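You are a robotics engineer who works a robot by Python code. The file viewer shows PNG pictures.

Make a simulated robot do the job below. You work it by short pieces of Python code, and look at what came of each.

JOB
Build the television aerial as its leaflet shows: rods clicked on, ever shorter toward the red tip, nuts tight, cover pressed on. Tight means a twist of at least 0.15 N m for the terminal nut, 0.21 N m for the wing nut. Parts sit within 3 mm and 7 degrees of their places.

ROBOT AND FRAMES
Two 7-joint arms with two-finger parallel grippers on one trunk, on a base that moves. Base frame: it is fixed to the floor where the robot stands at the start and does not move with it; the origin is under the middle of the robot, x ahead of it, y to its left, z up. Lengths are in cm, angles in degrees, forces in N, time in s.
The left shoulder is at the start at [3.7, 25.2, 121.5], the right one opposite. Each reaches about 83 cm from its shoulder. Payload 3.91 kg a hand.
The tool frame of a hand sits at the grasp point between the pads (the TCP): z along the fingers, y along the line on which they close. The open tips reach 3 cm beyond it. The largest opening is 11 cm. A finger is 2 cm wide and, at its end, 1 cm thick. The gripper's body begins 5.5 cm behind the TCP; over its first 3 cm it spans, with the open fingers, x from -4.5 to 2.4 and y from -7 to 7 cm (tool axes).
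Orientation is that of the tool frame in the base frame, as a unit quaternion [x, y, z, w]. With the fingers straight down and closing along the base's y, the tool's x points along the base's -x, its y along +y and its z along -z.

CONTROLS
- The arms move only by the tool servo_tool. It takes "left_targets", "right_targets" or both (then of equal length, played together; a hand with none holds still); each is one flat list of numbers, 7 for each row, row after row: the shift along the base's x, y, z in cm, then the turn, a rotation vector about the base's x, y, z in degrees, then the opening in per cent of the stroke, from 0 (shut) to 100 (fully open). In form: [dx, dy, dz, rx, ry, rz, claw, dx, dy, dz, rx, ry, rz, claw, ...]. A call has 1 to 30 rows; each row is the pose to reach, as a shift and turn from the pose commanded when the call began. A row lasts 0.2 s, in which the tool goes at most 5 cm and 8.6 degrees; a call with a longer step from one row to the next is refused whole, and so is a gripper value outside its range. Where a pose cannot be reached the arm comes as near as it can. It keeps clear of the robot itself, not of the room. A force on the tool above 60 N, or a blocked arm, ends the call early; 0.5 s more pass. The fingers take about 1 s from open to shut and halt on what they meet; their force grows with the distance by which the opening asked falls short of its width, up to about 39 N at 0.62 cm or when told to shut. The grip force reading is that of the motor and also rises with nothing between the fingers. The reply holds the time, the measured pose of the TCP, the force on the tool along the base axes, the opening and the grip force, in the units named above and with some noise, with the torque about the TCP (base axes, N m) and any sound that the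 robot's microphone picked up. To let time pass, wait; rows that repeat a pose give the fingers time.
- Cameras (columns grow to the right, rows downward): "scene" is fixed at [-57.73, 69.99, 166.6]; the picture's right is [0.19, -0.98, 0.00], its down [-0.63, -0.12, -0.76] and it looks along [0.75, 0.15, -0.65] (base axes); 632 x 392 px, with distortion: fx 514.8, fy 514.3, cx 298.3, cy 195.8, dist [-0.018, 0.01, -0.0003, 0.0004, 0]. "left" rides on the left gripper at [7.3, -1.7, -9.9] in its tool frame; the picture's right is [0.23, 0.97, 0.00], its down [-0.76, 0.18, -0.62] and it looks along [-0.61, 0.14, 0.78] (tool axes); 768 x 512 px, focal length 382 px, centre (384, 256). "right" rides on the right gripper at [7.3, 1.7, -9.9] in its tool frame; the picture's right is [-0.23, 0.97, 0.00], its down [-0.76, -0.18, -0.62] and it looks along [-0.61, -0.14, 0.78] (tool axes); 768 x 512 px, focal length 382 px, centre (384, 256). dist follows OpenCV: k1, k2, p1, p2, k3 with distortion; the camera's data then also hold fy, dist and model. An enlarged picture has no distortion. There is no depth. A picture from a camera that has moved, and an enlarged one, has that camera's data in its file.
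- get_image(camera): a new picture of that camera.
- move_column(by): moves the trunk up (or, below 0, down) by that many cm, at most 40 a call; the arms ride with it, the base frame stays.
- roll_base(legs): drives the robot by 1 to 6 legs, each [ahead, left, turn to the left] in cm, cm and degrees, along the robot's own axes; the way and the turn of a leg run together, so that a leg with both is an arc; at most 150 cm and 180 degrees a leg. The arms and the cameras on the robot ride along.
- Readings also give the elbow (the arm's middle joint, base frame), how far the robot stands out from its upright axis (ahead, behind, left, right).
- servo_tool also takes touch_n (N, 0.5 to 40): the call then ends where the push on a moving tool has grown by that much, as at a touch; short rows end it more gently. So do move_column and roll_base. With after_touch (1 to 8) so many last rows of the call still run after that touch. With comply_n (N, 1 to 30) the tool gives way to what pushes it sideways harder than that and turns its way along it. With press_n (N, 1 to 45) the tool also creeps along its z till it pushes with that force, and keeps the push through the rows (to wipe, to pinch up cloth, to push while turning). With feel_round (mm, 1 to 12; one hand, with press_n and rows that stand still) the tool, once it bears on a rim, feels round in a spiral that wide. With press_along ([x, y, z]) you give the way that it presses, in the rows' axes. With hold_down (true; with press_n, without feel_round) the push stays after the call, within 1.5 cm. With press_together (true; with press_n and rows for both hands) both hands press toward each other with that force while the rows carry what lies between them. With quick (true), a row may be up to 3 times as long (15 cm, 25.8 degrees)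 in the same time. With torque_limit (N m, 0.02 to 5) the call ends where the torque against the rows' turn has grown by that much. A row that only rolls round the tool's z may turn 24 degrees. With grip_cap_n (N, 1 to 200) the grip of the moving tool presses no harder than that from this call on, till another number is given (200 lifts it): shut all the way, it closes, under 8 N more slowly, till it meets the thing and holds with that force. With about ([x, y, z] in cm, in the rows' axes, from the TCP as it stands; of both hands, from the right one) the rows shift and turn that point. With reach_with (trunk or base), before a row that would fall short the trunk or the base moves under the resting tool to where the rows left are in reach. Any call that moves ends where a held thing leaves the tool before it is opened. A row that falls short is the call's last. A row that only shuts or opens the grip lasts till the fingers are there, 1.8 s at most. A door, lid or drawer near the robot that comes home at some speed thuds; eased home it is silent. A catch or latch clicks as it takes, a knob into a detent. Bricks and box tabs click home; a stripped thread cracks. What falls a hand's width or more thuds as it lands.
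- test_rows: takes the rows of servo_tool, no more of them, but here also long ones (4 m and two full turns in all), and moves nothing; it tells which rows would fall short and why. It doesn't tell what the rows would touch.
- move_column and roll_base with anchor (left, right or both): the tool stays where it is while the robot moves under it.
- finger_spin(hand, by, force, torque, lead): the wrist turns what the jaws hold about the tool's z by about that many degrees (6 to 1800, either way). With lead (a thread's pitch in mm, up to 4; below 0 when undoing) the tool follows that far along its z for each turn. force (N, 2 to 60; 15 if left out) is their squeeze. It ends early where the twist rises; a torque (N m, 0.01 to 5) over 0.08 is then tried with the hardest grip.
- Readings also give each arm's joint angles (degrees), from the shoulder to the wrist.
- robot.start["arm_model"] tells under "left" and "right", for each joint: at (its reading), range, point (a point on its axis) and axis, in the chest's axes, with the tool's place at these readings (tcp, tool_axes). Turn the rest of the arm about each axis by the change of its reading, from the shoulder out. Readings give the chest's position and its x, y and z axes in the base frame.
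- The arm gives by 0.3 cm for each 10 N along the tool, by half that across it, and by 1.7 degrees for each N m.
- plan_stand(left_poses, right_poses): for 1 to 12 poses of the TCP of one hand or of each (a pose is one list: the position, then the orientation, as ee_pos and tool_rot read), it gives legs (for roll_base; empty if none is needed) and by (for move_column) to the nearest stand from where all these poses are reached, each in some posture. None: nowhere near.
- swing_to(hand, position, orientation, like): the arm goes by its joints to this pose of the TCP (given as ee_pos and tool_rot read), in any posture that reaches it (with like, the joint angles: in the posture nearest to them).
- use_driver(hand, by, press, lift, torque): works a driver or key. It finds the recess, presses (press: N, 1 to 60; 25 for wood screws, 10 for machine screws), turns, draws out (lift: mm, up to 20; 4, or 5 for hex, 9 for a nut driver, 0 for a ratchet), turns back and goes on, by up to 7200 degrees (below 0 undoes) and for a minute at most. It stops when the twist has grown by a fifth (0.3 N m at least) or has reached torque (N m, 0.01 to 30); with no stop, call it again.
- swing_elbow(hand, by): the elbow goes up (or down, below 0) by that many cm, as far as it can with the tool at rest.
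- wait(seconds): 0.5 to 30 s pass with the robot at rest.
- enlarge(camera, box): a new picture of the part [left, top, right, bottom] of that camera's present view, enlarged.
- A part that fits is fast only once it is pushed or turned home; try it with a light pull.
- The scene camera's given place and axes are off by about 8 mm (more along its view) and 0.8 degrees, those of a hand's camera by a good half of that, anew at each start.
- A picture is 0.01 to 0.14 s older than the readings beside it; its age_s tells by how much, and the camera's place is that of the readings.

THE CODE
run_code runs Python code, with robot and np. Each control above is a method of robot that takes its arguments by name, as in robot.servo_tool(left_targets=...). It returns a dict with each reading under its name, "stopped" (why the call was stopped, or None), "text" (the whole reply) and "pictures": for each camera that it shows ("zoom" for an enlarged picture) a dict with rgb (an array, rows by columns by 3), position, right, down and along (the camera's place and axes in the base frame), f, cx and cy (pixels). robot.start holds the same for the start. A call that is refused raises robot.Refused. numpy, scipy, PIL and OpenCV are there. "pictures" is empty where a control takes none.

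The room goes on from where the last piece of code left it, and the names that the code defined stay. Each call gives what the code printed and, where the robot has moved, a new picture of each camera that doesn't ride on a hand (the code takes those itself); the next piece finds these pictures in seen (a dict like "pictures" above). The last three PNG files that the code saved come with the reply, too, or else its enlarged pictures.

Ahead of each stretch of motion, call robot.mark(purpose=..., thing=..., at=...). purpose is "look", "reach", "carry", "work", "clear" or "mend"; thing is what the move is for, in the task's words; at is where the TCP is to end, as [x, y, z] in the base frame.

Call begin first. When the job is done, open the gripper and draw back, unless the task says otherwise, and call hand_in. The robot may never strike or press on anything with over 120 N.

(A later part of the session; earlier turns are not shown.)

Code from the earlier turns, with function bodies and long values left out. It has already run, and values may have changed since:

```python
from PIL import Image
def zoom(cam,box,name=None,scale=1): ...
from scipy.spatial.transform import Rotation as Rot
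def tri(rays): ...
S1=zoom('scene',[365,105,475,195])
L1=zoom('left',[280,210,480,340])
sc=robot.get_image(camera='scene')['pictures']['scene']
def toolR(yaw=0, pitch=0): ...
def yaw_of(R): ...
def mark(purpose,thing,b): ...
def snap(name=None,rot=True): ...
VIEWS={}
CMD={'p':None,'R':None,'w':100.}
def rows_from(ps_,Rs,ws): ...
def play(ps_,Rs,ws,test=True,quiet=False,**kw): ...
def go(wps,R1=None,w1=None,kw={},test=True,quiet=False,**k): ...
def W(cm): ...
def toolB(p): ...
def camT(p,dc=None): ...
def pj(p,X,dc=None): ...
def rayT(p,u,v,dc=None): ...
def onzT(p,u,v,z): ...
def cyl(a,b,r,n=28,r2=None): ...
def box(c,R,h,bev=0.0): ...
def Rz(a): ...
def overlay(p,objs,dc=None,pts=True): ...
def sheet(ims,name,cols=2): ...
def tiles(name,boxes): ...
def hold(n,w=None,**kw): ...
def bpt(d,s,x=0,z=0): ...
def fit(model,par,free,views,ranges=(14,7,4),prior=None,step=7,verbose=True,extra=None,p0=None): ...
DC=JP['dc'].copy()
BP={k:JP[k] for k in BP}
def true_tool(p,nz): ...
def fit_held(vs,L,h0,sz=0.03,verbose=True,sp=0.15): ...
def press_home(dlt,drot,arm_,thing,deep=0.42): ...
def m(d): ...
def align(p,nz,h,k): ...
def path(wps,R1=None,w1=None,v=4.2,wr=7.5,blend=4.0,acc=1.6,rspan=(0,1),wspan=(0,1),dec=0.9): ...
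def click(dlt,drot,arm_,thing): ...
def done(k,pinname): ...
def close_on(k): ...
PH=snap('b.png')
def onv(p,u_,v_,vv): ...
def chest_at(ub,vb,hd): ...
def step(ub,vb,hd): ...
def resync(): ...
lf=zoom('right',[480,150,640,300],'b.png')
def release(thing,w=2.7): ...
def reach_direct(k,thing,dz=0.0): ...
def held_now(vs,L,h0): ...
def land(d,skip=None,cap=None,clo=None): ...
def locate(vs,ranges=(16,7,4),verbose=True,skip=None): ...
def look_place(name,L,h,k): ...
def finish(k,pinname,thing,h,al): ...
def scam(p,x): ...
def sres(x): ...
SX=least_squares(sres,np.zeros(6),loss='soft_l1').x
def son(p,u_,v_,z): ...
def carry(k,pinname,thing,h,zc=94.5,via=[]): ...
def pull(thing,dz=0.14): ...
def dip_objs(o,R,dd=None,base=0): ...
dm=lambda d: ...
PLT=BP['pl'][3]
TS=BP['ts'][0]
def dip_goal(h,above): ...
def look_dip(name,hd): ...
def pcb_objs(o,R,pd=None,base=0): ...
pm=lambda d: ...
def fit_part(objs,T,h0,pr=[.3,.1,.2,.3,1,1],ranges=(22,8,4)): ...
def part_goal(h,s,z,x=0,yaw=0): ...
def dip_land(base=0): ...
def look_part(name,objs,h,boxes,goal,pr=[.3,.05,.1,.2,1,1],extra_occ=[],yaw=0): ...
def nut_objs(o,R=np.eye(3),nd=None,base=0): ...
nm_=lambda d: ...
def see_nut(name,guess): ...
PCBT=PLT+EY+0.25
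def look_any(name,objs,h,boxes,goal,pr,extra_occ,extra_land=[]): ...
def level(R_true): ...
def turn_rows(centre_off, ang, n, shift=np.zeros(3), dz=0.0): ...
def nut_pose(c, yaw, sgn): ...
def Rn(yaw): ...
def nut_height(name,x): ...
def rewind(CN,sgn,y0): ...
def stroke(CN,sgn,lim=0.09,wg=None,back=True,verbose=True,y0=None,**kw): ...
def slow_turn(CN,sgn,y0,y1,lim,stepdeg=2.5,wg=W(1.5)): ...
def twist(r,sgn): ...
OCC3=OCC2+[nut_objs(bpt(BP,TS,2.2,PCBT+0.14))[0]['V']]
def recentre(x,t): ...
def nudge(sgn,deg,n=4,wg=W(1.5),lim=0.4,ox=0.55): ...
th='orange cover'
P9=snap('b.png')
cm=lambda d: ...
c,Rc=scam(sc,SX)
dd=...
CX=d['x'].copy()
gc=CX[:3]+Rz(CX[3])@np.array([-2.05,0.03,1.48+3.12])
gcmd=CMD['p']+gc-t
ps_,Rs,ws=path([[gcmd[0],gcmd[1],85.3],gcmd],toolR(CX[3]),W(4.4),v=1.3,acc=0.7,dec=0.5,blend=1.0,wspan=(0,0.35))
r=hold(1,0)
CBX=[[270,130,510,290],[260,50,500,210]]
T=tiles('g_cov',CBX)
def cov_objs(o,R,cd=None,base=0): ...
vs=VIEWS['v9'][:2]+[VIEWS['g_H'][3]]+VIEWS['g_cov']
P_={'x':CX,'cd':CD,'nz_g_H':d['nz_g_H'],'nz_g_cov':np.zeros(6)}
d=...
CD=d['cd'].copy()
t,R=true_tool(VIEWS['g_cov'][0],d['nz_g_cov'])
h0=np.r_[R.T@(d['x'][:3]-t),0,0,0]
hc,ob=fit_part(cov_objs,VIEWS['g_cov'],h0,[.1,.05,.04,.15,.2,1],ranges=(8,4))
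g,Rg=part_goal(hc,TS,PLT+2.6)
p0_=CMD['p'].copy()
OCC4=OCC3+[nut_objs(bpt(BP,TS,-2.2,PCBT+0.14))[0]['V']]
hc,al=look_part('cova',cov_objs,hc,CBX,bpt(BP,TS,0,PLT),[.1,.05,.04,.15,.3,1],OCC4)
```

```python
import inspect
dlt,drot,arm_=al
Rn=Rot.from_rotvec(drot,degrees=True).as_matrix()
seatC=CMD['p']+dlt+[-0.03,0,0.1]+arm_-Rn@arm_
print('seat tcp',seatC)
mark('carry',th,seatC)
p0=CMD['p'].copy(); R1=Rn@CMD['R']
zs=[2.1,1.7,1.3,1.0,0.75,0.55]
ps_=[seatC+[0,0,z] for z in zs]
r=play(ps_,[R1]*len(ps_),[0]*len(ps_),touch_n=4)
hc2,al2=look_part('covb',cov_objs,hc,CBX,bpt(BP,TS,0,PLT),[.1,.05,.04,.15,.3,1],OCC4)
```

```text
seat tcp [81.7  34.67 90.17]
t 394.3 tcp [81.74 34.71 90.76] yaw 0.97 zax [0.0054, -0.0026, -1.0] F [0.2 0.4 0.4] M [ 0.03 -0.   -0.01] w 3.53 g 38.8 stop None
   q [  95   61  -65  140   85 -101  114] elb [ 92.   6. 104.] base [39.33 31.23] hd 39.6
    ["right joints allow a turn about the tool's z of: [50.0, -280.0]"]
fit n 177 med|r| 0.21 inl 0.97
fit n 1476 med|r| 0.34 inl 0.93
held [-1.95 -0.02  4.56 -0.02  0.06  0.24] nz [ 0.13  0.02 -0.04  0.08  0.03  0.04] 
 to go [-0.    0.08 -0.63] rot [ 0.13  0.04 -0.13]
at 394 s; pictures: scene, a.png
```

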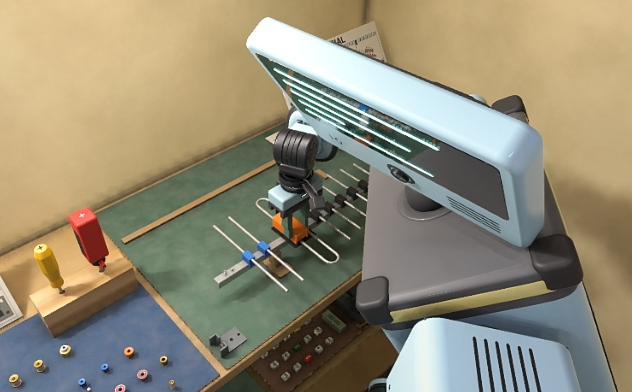

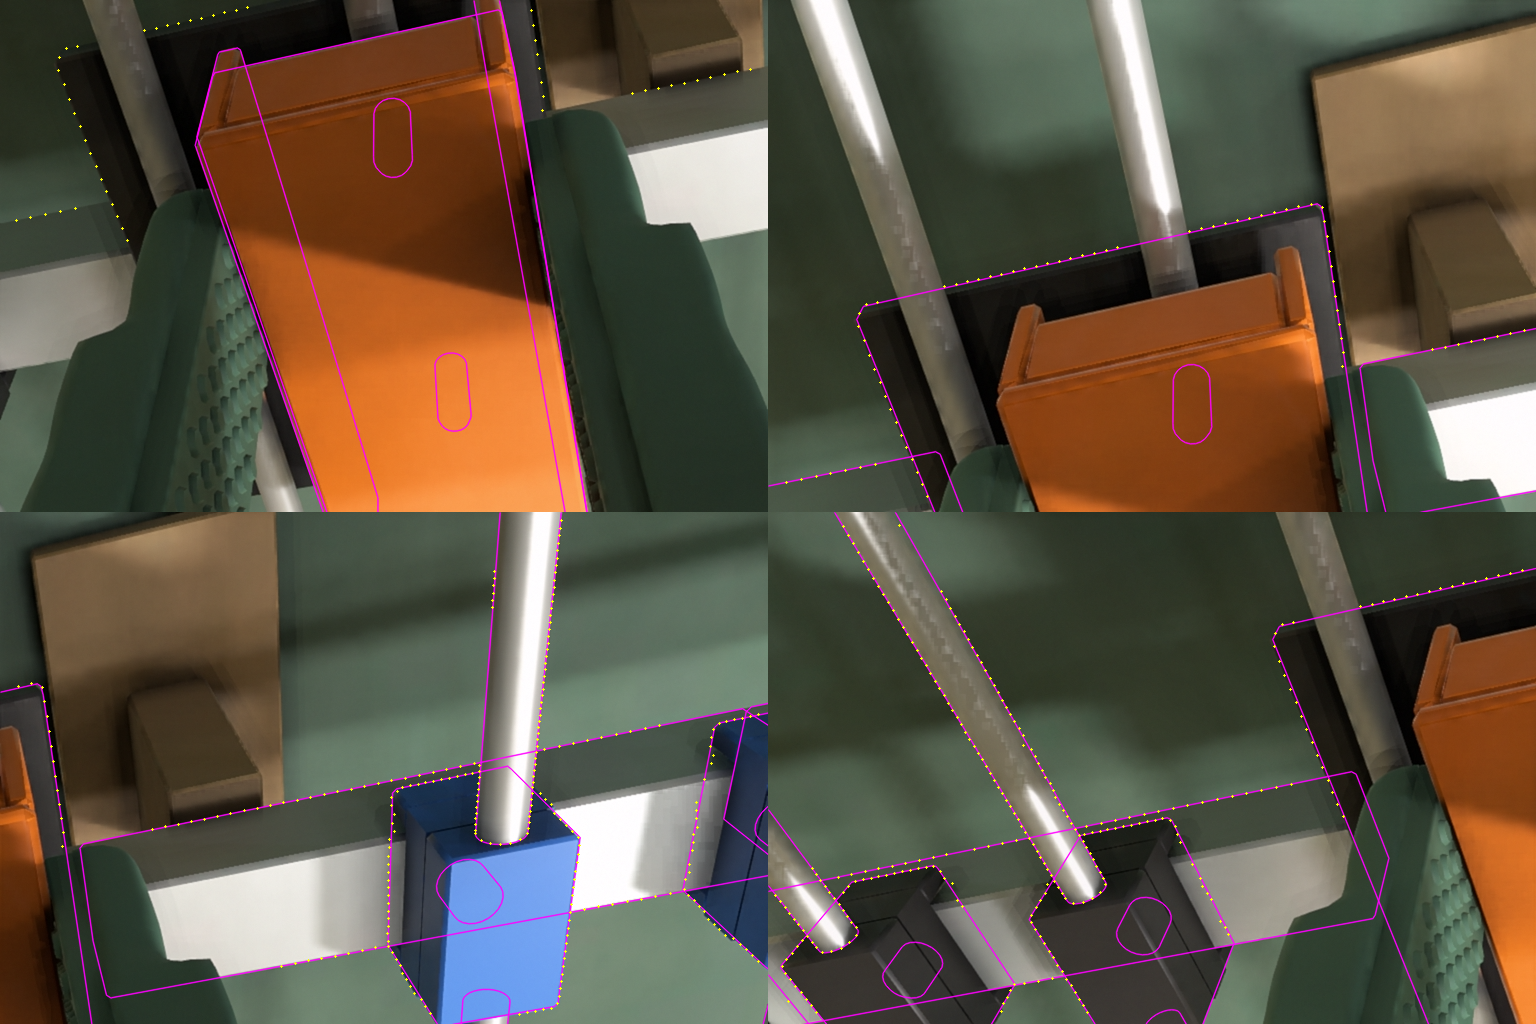

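```python
tgt=CMD['p']+[-0.01,0.05,0]
mark('work',th,tgt+[0,0,-0.6])
r=play([tgt]*2,[CMD['R']]*2,[0]*2,test=False,press_n=18,feel_round=2)
hc3,al3=look_part('covc',cov_objs,hc2,CBX,bpt(BP,TS,0,PLT),[.1,.05,.1,.3,.6,1],OCC4)
```

```text
t 396.3 tcp [81.69 34.69 90.16] yaw 0.97 zax [0.0, 0.0, -1.0] F [-1.77 -2.96  0.6 ] M [ 0.08  0.01 -0.02] w 3.53 g 38.9 stop stopped in row 2 (right hand): it sank and bears again, or is held from two sides; the commanded pose is now the measured one
   q [  94   61  -65  140   84 -101  114] elb [ 92.   6. 104.] base [39.33 31.23] hd 39.6
    ['right_mean force: [0.98, -0.3, 7.83]', "right joints allow a turn about the tool's z of: [60.0, -280.0]", 'the right tool went since the first touch: [-0.01, 0.04, -0.06]', 'heard: snap', 'stopped in row 2 (right hand): it sank and bears again, or is held from two sides; the commanded pose is now the measured one']
fit n 173 med|r| 0.16 inl 0.98
fit n 1412 med|r| 0.32 inl 0.90
held [-1.94 -0.01  4.55 -0.1   0.24  0.19] nz [ 0.11 -0.    0.01 -0.02 -0.04 -0.01] 
 to go [ 0.05  0.   -0.12] rot [-0.03 -0.33 -0.15]
at 396 s; pictures: scene, a.png
```

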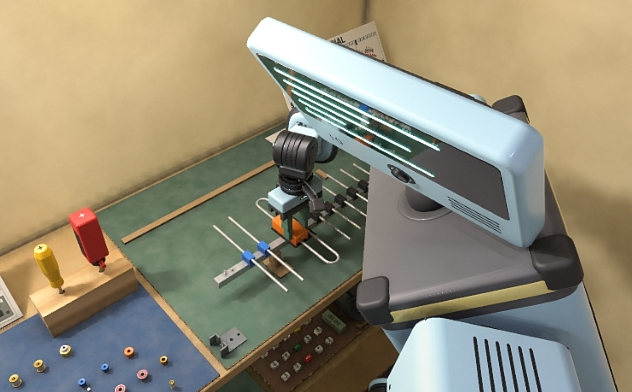

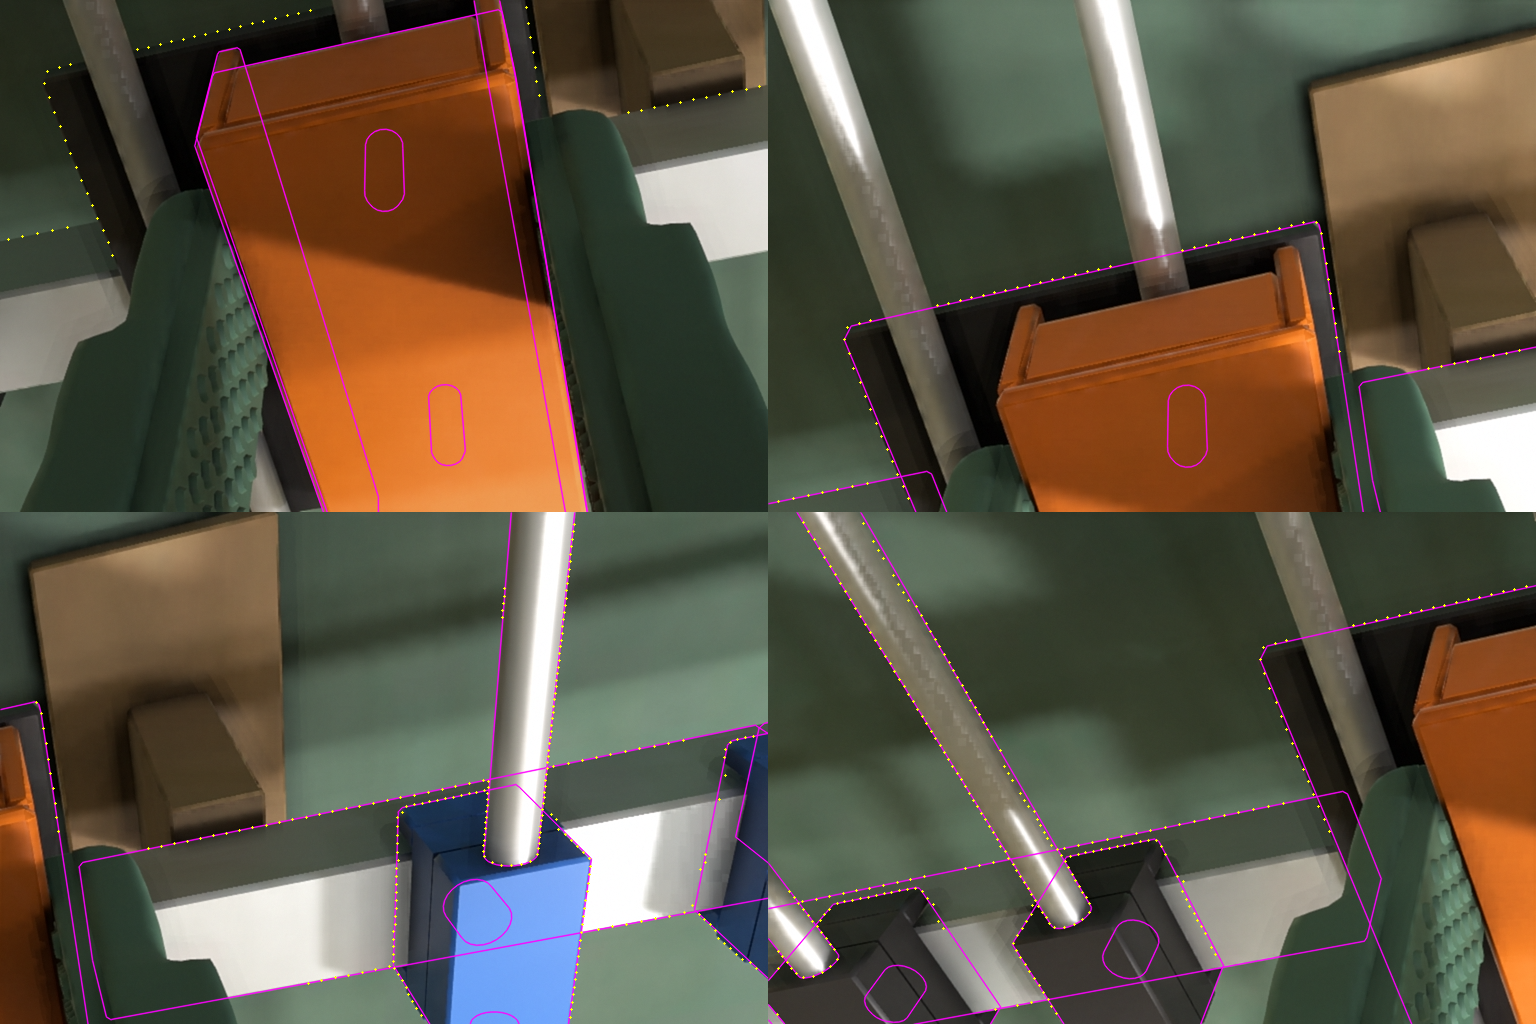

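```python
pull(th)
Sc=zoom('scene',[268,205,320,245],'a.png',2)
Sb=zoom('scene',[200,320,260,365],'b.png',2)
Se=zoom('scene',[205,250,265,295],'c.png',2)
print(Sb['rgb'].shape)
```

```text
pull: mean F [-1.81 -1.94 -3.12] rose 0.00 []
(389, 632, 3)
at 397 s; pictures: scene, a.png, b.png, c.png
```

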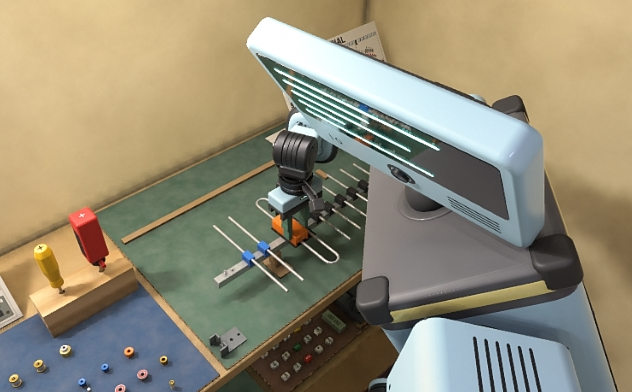

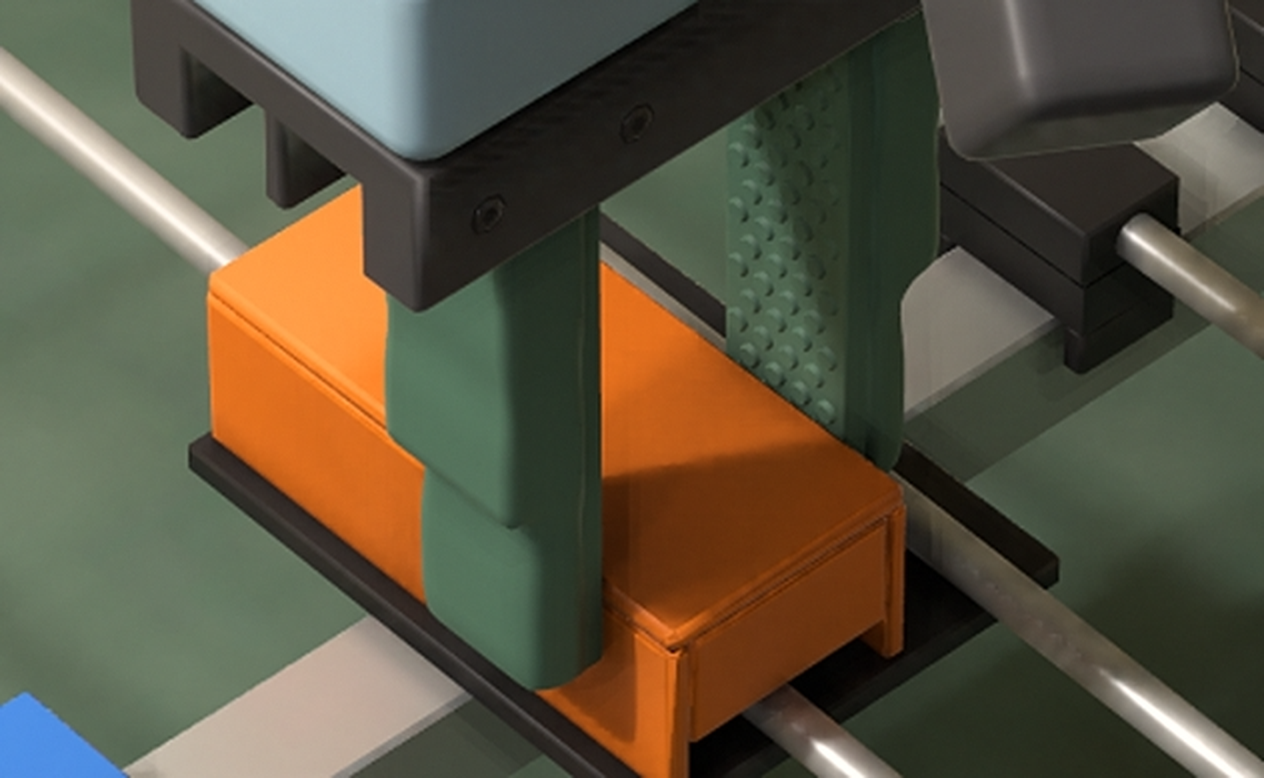

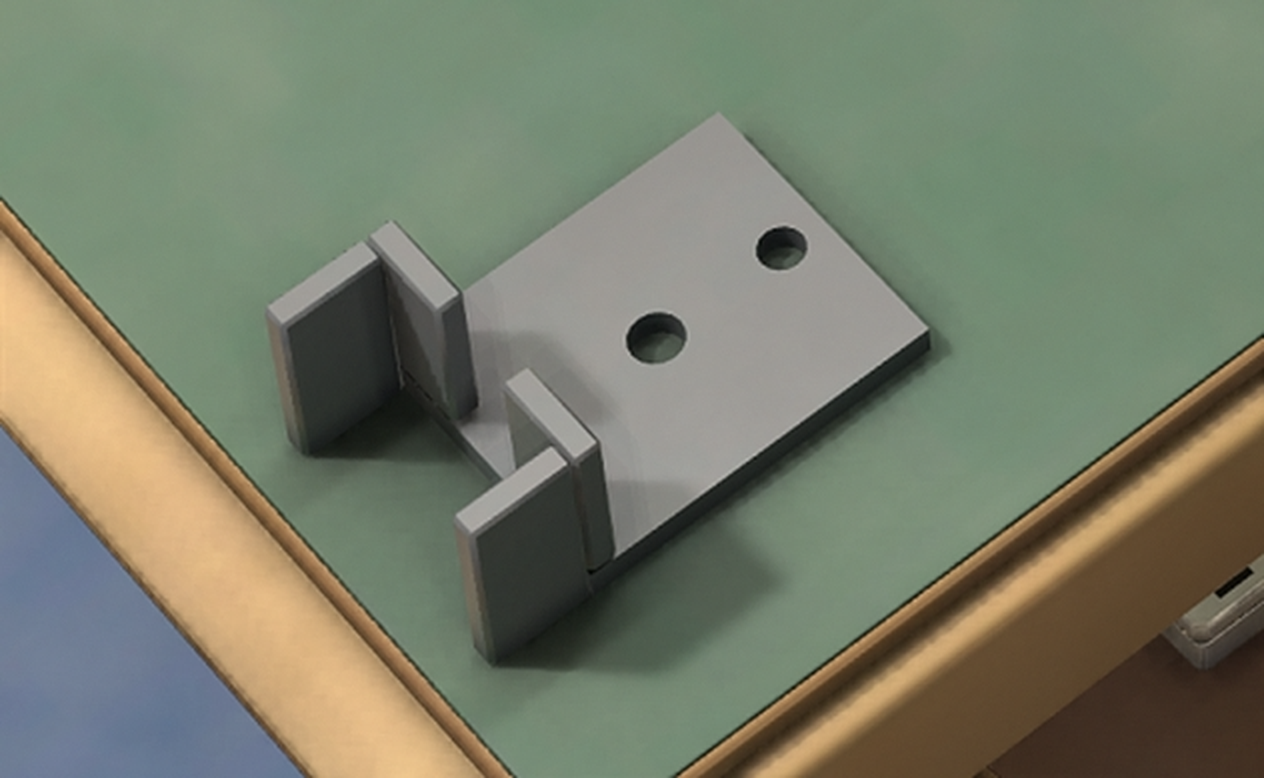

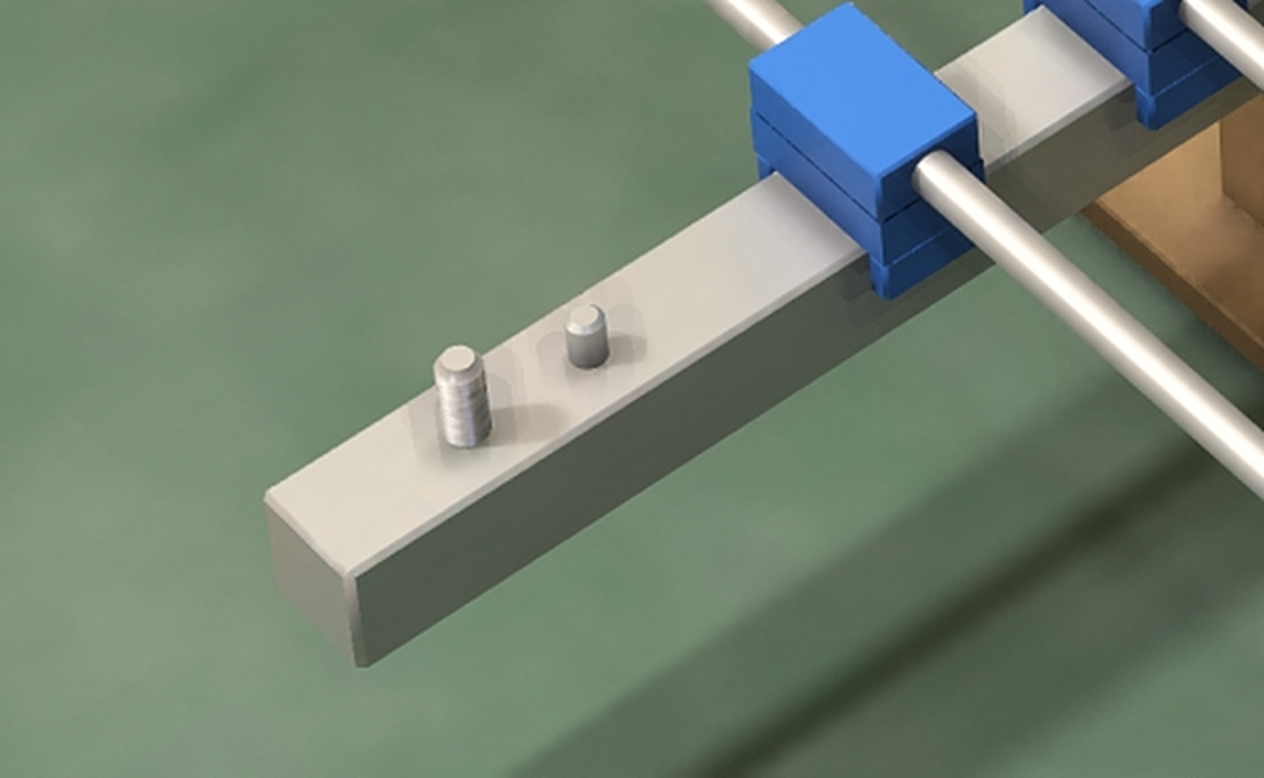

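```python
def sp(p,x,y,z): return son(p,x/2,y/2,z)
def sz(p,top,bot,zb):
    B=sp(p,*bot,zb); best=min(((np.linalg.norm(sp(p,*top,z)[:2]-B[:2]),z) for z in np.arange(zb,zb+5,0.01))); return B,best
ZT=78.5
print('corner',sz(Sb,(930,328),(930,348),ZT))
print('cheek near',sz(Sb,(472,537),(495,665),ZT))
print('cheek far',sz(Sb,(284,327),(305,455),ZT))
for nme,xy,z in [('c far',(718,112),ZT+.35),('c near',(930,328),ZT+.35),('big',(656,337),ZT+.35),('small',(781,247),ZT+.35),('back near bot',(612,555),ZT+.35),('back far bot',(477,406),ZT+.35)]:
    print(nme,sp(Sb,*xy,z))
for xy in [(267,308),(360,241),(378,259),(284,327),(370,236),(391,220),(461,292),(440,311),(455,517),(551,446),(570,464),(472,537),(505,383),(527,368),(601,444),(577,460)]:
    print(xy,sp(Sb,*xy,ZT+2.5))
print('stud',sp(Se,466,432,85.2),'pin',sp(Se,588,355,85.2), bpt(BP,25.86),bpt(BP,24.05))
print(sz(Se,(460,358),(466,430),85.2),sz(Se,(586,315),(588,353),85.2))
```

```text
corner (array([71.81, 56.17, 78.5 ]), (np.float64(0.023134340935596874), np.float64(78.8900000000002)))
cheek near (array([71.75, 62.3 , 78.5 ]), (np.float64(0.022284309991588005), np.float64(81.0300000000013)))
cheek far (array([75.39, 62.36, 78.5 ]), (np.float64(0.026473590846729202), np.float64(80.99000000000127)))
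c far [75.82 56.21 78.85]
c near [71.82 56.14 78.85]
big [73.81 58.56 78.85]
small [73.83 56.77 78.85]
back near bot [71.82 60.61 78.85]
back far bot [74.42 60.63 78.85]
(267, 308) [75.71 62.34 81.  ]
(360, 241) [75.75 61.05 81.  ]
(378, 259) [75.42 61.04 81.  ]
(284, 327) [75.38 62.34 81.  ]
(370, 236) [75.73 60.93 81.  ]
(391, 220) [75.75 60.63 81.  ]
(461, 292) [74.44 60.59 81.  ]
(440, 311) [74.39 60.91 81.  ]
(455, 517) [72.11 62.31 81.  ]
(551, 446) [72.14 60.99 81.  ]
(570, 464) [71.82 60.97 81.  ]
(472, 537) [71.78 62.31 81.  ]
(505, 383) [73.14 60.91 81.  ]
(527, 368) [73.14 60.61 81.  ]
(601, 444) [71.8  60.56 81.  ]
(577, 460) [71.81 60.88 81.  ]
stud [83.38 52.49 85.2 ] pin [83.41 50.68 85.2 ] [83.43 52.51 85.2 ] [83.45 50.7  85.2 ]
(array([83.41, 52.47, 85.2 ]), (np.float64(0.039784918409791516), np.float64(86.48000000000066))) (array([83.43, 50.66, 85.2 ]), (np.float64(0.028812040727614556), np.float64(85.88000000000035)))
at 397 s; pictures: none, as the robot has not moved
```

```python
im=Image.fromarray(np.asarray(S1['rgb']).astype(np.uint8)); print(im.size,S1['f'])
im.resize((im.width*2,im.height*2),Image.LANCZOS).save('a.png')
im.crop((390,270,480,345)).resize((900,750),Image.LANCZOS).save('b.png')
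for z in (78.5,79,79.5):
    print(z,'front rim',sp(Sb,680,778,z),sp(Sb,1264,338,z),'left',sp(Sb,0,198,z),sp(Sb,512,778,z))
print(list(VIEWS.keys()))
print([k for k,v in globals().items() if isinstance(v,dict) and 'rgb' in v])
```

```text
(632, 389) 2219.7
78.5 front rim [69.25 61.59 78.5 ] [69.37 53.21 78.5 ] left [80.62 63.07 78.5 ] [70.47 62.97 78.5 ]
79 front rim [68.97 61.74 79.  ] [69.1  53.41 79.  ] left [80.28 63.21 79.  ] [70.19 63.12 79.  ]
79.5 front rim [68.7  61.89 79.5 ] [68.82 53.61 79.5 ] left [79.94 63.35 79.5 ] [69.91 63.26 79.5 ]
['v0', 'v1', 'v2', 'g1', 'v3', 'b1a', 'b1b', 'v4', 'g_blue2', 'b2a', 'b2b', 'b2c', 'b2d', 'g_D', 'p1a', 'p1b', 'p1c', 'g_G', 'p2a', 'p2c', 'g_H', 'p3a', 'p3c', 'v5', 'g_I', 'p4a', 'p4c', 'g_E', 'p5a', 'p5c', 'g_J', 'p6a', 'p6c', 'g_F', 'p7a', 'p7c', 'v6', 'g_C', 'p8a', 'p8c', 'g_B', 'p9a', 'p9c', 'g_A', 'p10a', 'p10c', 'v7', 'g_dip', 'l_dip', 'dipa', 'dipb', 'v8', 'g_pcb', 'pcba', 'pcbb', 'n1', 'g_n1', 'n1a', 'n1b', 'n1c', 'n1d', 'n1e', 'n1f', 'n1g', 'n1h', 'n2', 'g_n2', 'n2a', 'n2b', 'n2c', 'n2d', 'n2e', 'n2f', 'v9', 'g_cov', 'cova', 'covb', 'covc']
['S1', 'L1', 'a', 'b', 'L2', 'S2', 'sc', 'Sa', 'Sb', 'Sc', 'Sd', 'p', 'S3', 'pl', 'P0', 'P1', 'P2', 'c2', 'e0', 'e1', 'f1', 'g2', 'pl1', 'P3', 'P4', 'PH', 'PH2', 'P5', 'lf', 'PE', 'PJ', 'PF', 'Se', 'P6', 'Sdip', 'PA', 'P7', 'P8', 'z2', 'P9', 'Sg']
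at 397 s; pictures: a.png, b.png
```

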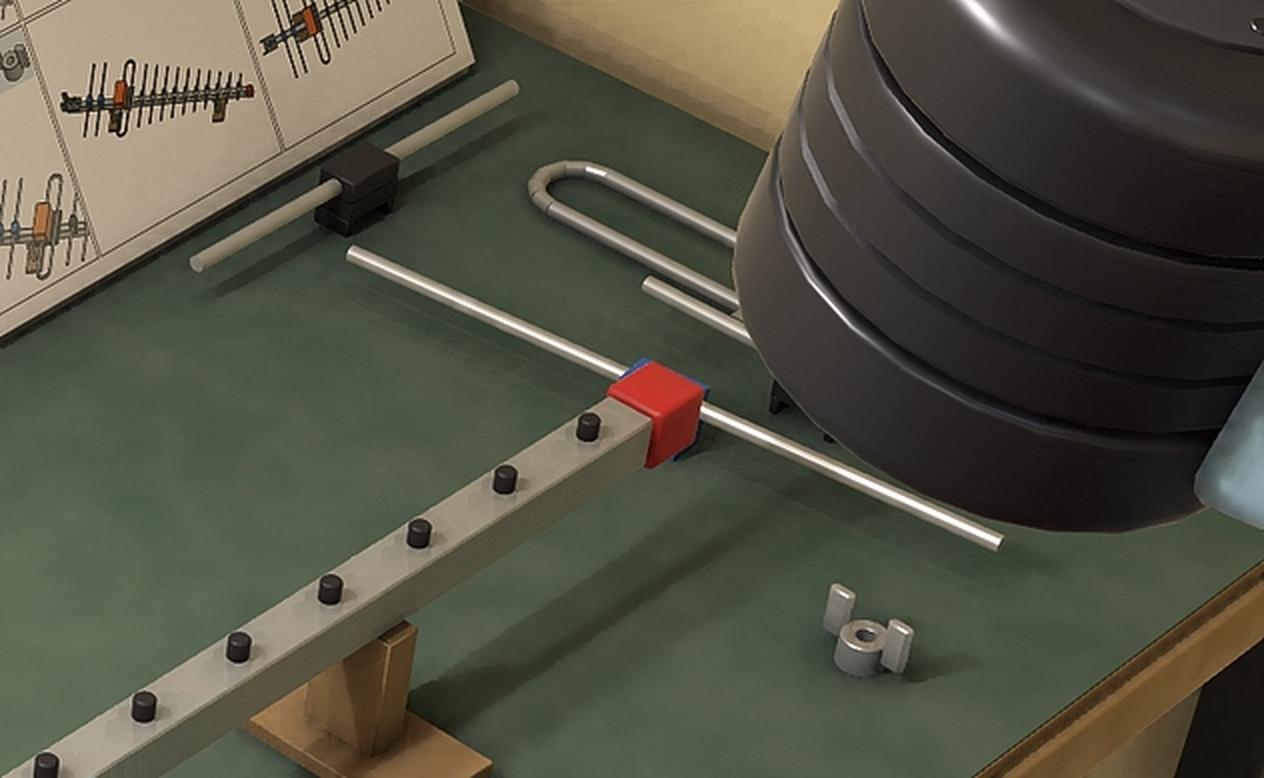

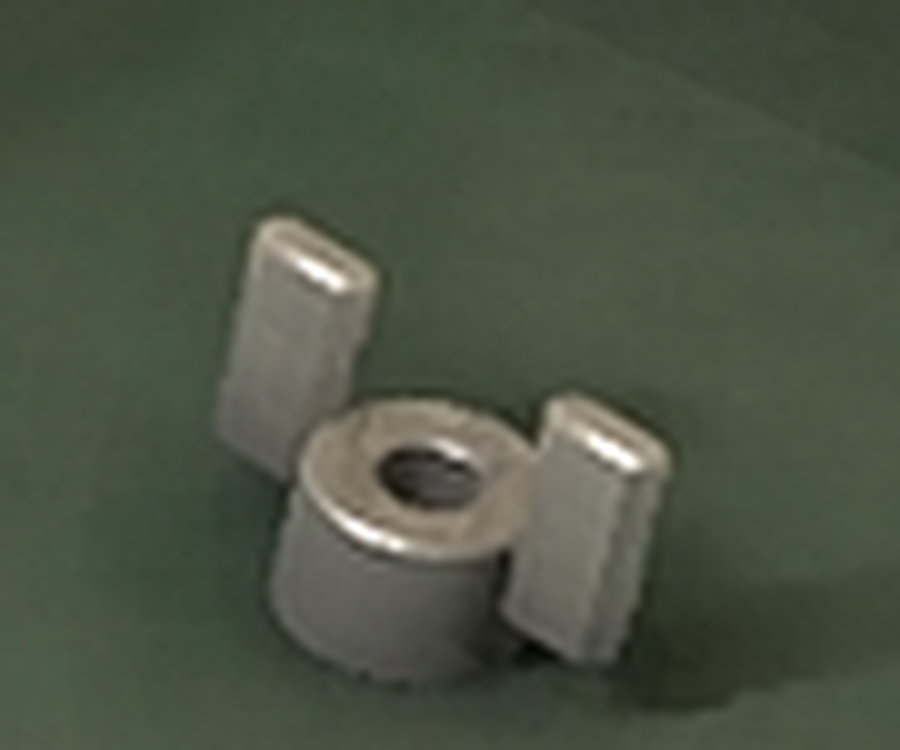

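```python
def c1(x,y): return (390+x/10,270+y/10)
def spp(p,xy,z): return son(p,xy[0],xy[1],z)
def szz(p,top,bot,zb):
    B=spp(p,bot,zb); best=min(((np.linalg.norm(spp(p,top,z)[:2]-B[:2]),z) for z in np.arange(zb,zb+5,0.01))); return B,best
print('hub',szz(S1,c1(425,478),c1(395,603),78.5))
for z in (79.5,): print('hub l/r',spp(S1,c1(298,470),z),spp(S1,c1(550,485),z),'hole',spp(S1,c1(380,472),z),spp(S1,c1(478,482),z))
for z in (80.4,80.6,80.8): print(z,'wing tops',spp(S1,c1(272,225),z),spp(S1,c1(358,275),z),spp(S1,c1(562,402),z),spp(S1,c1(650,455),z))
# hand-camera views that hold the nut
X=np.array([75.6,-14.3,79.3]); out=[]
for k,v in list(globals().items()):
    if isinstance(v,dict) and 'rgb' in v and v['rgb'].shape[1]==768:
        try:
            uv=pj(v,X); c,Rc=camT(v,DC)
            if 0<uv[0]<768 and 0<uv[1]<512 and ((X-c)@Rc)[2]>0: out.append((k,v,uv,np.linalg.norm(X-c),v['f']))
        except Exception as e: pass
for k,vs in VIEWS.items():
    for i,v in enumerate(vs):
        uv=pj(v,X); c,Rc=camT(v,DC)
        if 0<uv[0]<768 and 0<uv[1]<512 and ((X-c)@Rc)[2]>0: out.append((k+':%d'%i,v,uv,np.linalg.norm(X-c),v['f']))
for o in out: print(o[0],o[2],'%.1f'%o[3],'%.0f'%o[4],'px/cm %.1f'%(o[4]/o[3]))
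```

```text
hub (array([ 76.02, -15.3 ,  78.5 ]), (np.float64(0.0044192731473222885), np.float64(79.51000000000052)))
hub l/r [ 76.6  -14.77  79.5 ] [ 75.46 -15.84  79.5 ] hole [ 76.25 -15.14  79.5 ] [ 75.78 -15.52  79.5 ]
80.4 wing tops [ 77.65 -15.64  80.4 ] [ 76.97 -15.63  80.4 ] [ 75.35 -15.52  80.4 ] [ 74.66 -15.48  80.4 ]
80.6 wing tops [ 77.51 -15.4   80.6 ] [ 76.84 -15.39  80.6 ] [ 75.22 -15.27  80.6 ] [ 74.54 -15.24  80.6 ]
80.8 wing tops [ 77.38 -15.16  80.8 ] [ 76.71 -15.14  80.8 ] [ 75.1  -15.03  80.8 ] [ 74.42 -15.    80.8 ]
L1 [454.29 107.33] 50.3 1465 px/cm 29.1
at 397 s; pictures: none, as the robot has not moved
```

```python
im=Image.fromarray(np.asarray(L1['rgb']).astype(np.uint8)); im.save('a.png')
im.crop((394,50,514,150)).resize((960,800),Image.LANCZOS).save('b.png')
import os; print([f for f in os.listdir('.') if f.endswith('png')])
Image.fromarray(np.asarray(lf['rgb']).astype(np.uint8)).resize((1536,1024),Image.LANCZOS).save('c.png')
```

```text
['a.png', 'c.png', 'b.png']
at 397 s; pictures: a.png, b.png, c.png
```

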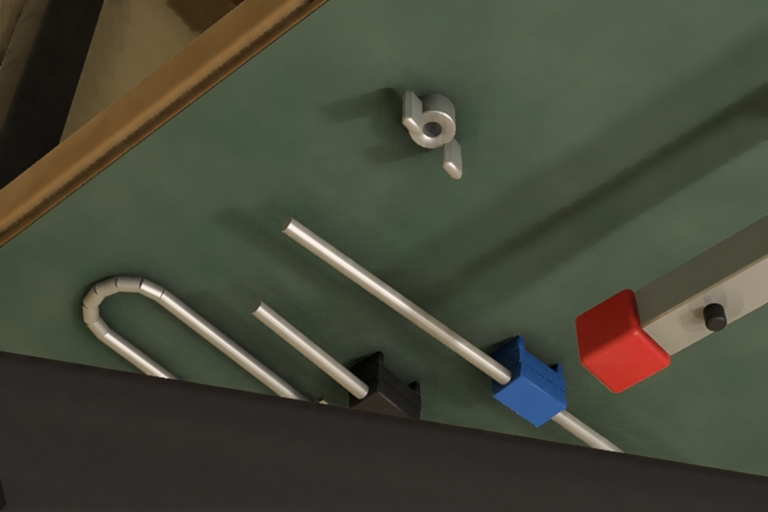

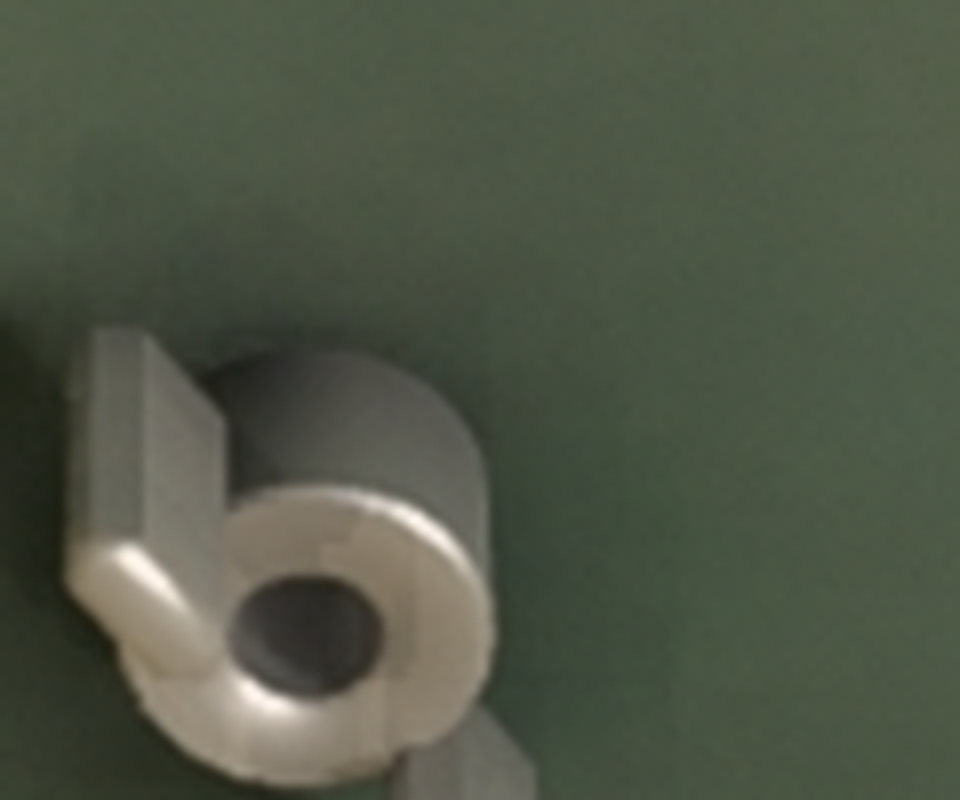

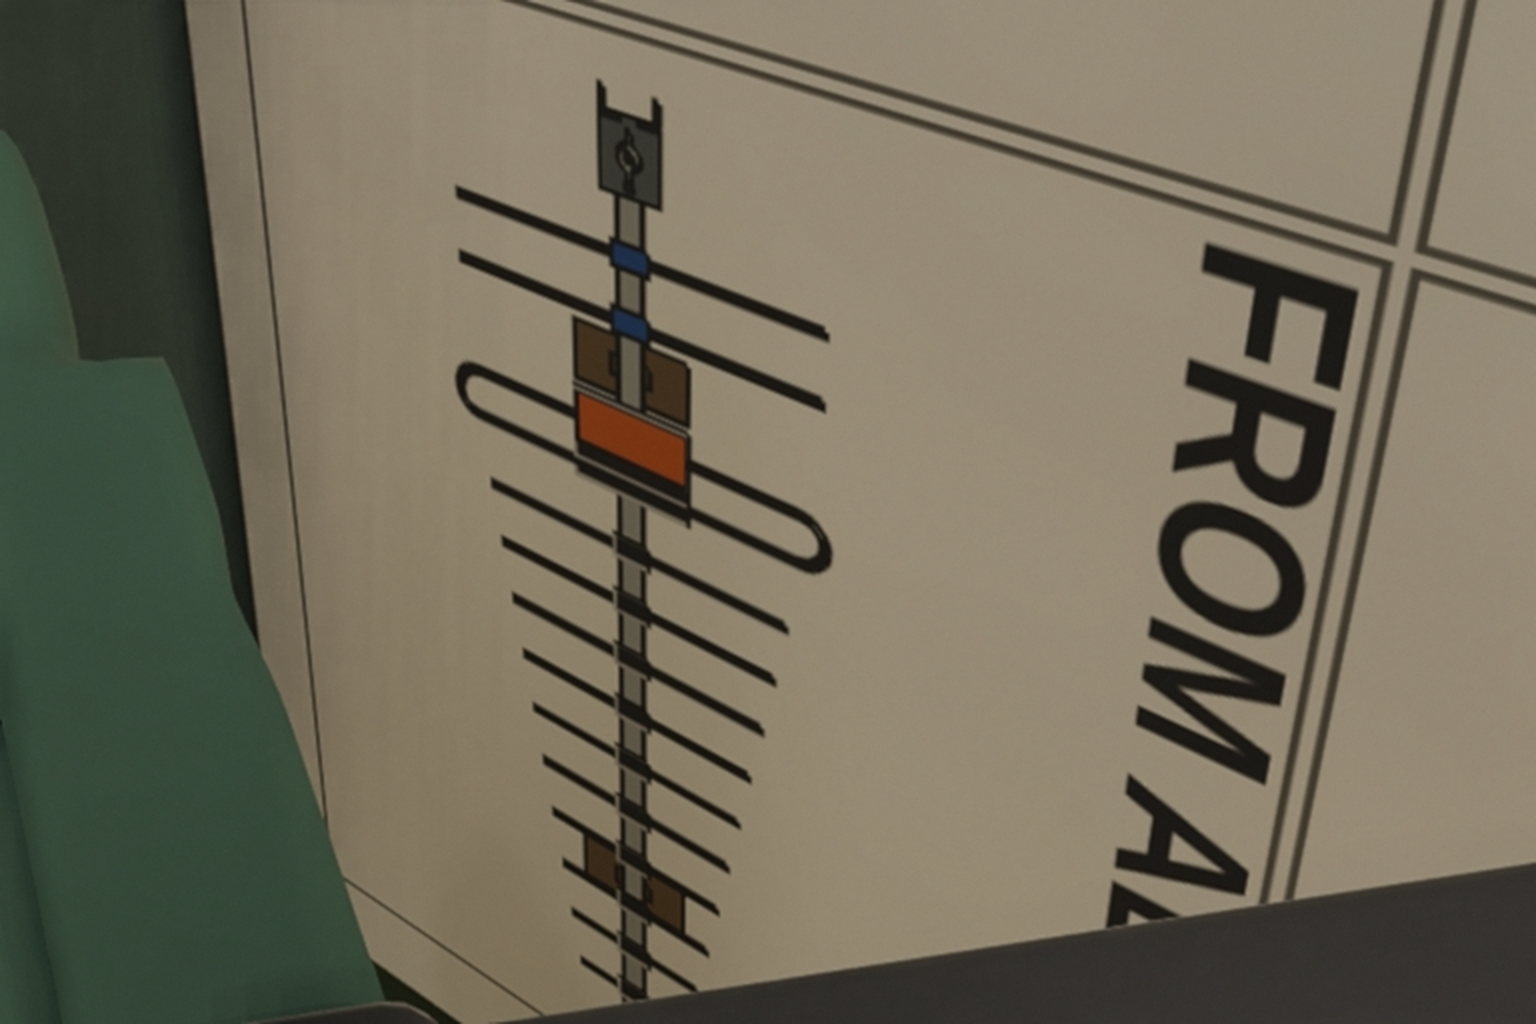

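```python
BD=np.array([2.0,-2.4,2.4,0.4,2.05,0.6,3.8,2.55,0.4]) # half w, y0, y1, thick, back y, gap, cheek end, H, wall
def br_objs(o,R,bd=None,base=0,holes=True):
    hw,y0,y1,tk,yb,gp,ye,H,wl=BD if bd is None else bd
    def bx(x0,x1,ya,yb_,z0,z1,bev=0.0): return box(o+R@np.array([(x0+x1)/2,(ya+yb_)/2,(z0+z1)/2]),R,[abs(x1-x0)/2,(yb_-ya)/2,(z1-z0)/2],bev)
    out=[dict(V=bx(-hw,hw,y0,y1,0,tk),step=6,name='plate')]
    for s in(-1,1):
        out.append(dict(V=bx(s*gp,s*hw,yb,y1+0.02,tk,H,0.04),step=6))
        out.append(dict(V=bx(s*(hw-wl),s*hw,y1,ye,0,H,0.04),step=6))
    for i,ob in enumerate(out): ob['occ']=[base+j for j in range(5) if j!=i]
    if holes:
        for y,r_ in((0,HR[0]),(-1.8,HR[1])): out.append(dict(V=cyl(o+R@np.array([0,y,tk-0.002]),o+R@np.array([0,y,tk]),r_,32),step=4,name='hole'))
    return out
HR=[0.35,0.3]
BRo=np.array([73.81,58.56,78.5]); BRyaw=0.8
print(np.linalg.norm(sp(Sb,626,337,78.9)-sp(Sb,686,337,78.9)),np.linalg.norm(sp(Sb,755,247,78.9)-sp(Sb,807,247,78.9)))
g0=BRo+Rz(BRyaw)@np.array([0,2.8,0.9+3.12]); pl0=bpt(BP,25.86+2.8,0,0.9+3.12)
print(g0,pl0)
seq=[CMD['p']+[0,0,3.2],g0+[0,0,8],g0,g0+[0,0,10],pl0+[0,0,3],pl0]
Rs=[CMD['R']]+[toolR(90.8)]*5
print(robot.test_rows(right_targets=rows_from(seq,Rs,[50]*6))['text'])
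```

```text
0.6873854659439141 0.6012470037066471
[73.77 61.36 82.52] [83.4  55.31 89.22]
every row is in reach
at 397 s; pictures: scene
```

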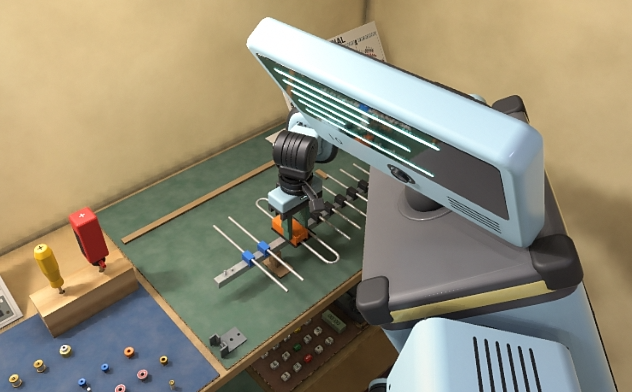

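```python
release(th,4.5)
th='mast bracket'
mark('reach',th,g0)
p0=CMD['p'].copy()
r=go([p0+[0,0,3.6],np.array([g0[0]+0.8,g0[1]-3,92.5]),g0+[0,0,6.5],g0+[0,0,2.9]],toolR(90.8),W(5.4),blend=3.0,rspan=(0.08,0.85),wspan=(0.2,0.7))
PB=snap('a.png')
```

```text
t 401.9 tcp [73.87 61.39 85.32] yaw 90.72 zax [0.0038, -0.005, -1.0] F [ 0.22 -0.46  0.7 ] M [-0.    0.02 -0.01] w 5.38 g 0.0 stop None
   q [107  12 -86  96  78 -92  33] elb [ 88.  34. 104.] base [39.33 31.23] hd 39.6
    ["right joints allow a turn about the tool's z of: [150.0, -200.0]"]
at 402 s; pictures: scene, a.png
```

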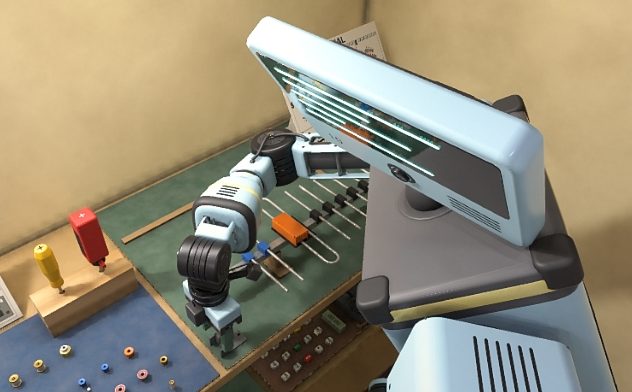

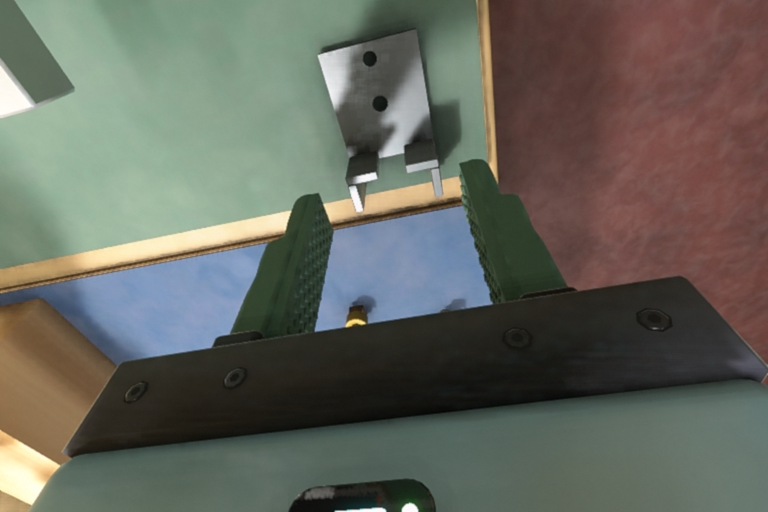

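```python
T=tiles('g_br',[[260,10,500,170],[280,90,490,230]])
def mb(d): return br_objs(d['o'][:3],Rz(d['o'][3]),d['bd'])
d=fit(mb,{'o':np.r_[BRo,BRyaw],'bd':BD},['o'],T,ranges=(22,8,4),prior={'o':[.3,.3,.15,2]})
print(d['o'])
d=fit(mb,d,['o','bd'],T,ranges=(6,4),prior={'o':[.3,.3,.15,2],'bd':[.01,.05,.05,.03,.05,.05,.05,.05,.03]})
print(d)
t,R=toolB(T[0]); print(t,yaw_of(R),CMD['p'])
sheet([overlay(p,mb(d),DC) for p in T],'a.png')
dB=d
```

```text
fit n 546 med|r| 0.55 inl 0.80
[73.8  58.59 78.53  0.57]
fit n 546 med|r| 0.28 inl 0.96
{'o': array([73.8 , 58.6 , 78.47,  0.55]), 'bd': array([ 2.01, -2.36,  2.41,  0.41,  2.06,  0.61,  3.85,  2.51,  0.39])}
[73.85 61.3  85.51] 90.7555601344364 [73.77 61.36 85.42]
at 402 s; pictures: a.png
```

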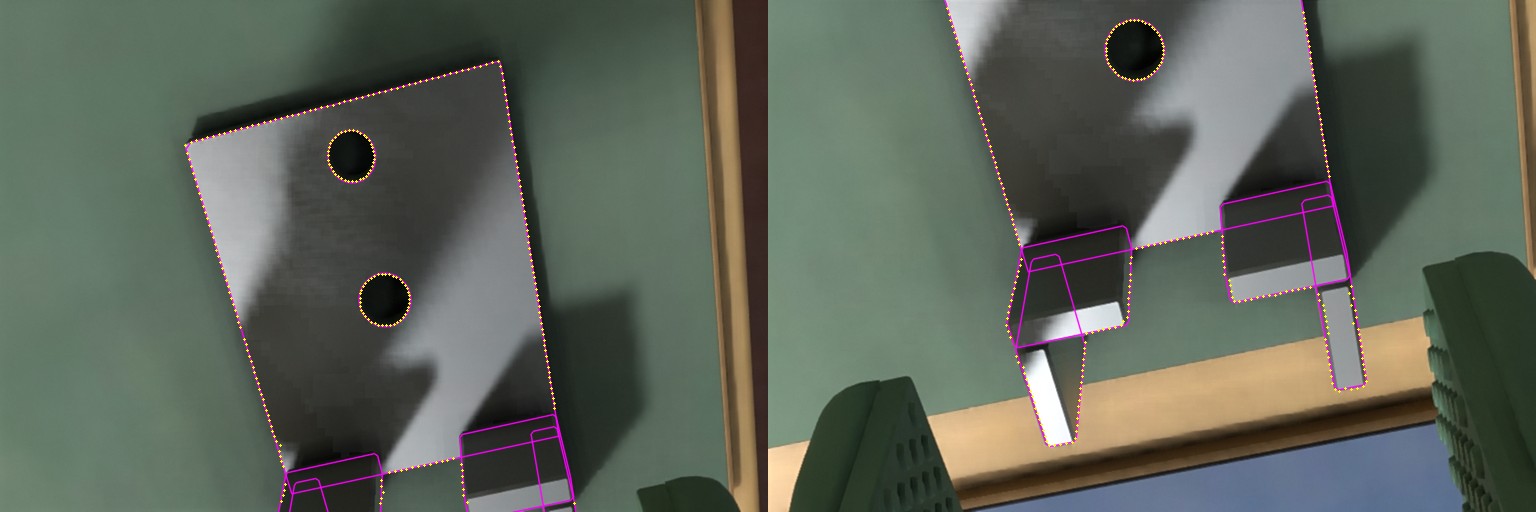

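```python
BD=dB['bd'].copy(); o=dB['o']
goal=o[:3]+Rz(o[3])@np.array([0,2.8,4.02]); g1=CMD['p']+(goal-t)
mark('reach',th,g1)
r=go([g1],toolR(90+o[3]),W(5.0),v=1.6,acc=0.8,dec=0.45,wspan=(0.5,1),quiet=True)
r=hold(1,0)
T=tiles('g_br2',[[250,30,520,210],[280,110,520,270]])
hb0=np.array([2.8,0,4.02,0,0,0.])
def br_held(o,R): return br_objs(o,R@Rz(-90))
hb,ob=fit_part(br_held,T,hb0,[.2,.08,.2,.5,1,1]); print(hb)
sheet([overlay(p,ob,DC) for p in T],'a.png')
```

```text
t 404.2 tcp [73.8  61.44 82.37] yaw 90.35 zax [0.0057, -0.0044, -1.0] F [0.02 0.64 0.4 ] M [ 0.01 -0.   -0.01] w 3.92 g 38.9 stop None
   q [106  12 -89  95  76 -89  33] elb [ 88.  34. 102.] base [39.33 31.23] hd 39.6
    ['right_mean force: [0.0, 0.02, 0.3]', "right joints allow a turn about the tool's z of: [150.0, -200.0]"]
fit n 526 med|r| 0.25 inl 0.93
[ 2.84 -0.03  4.02 -0.53  0.   -0.37]
at 404 s; pictures: scene, a.png
```

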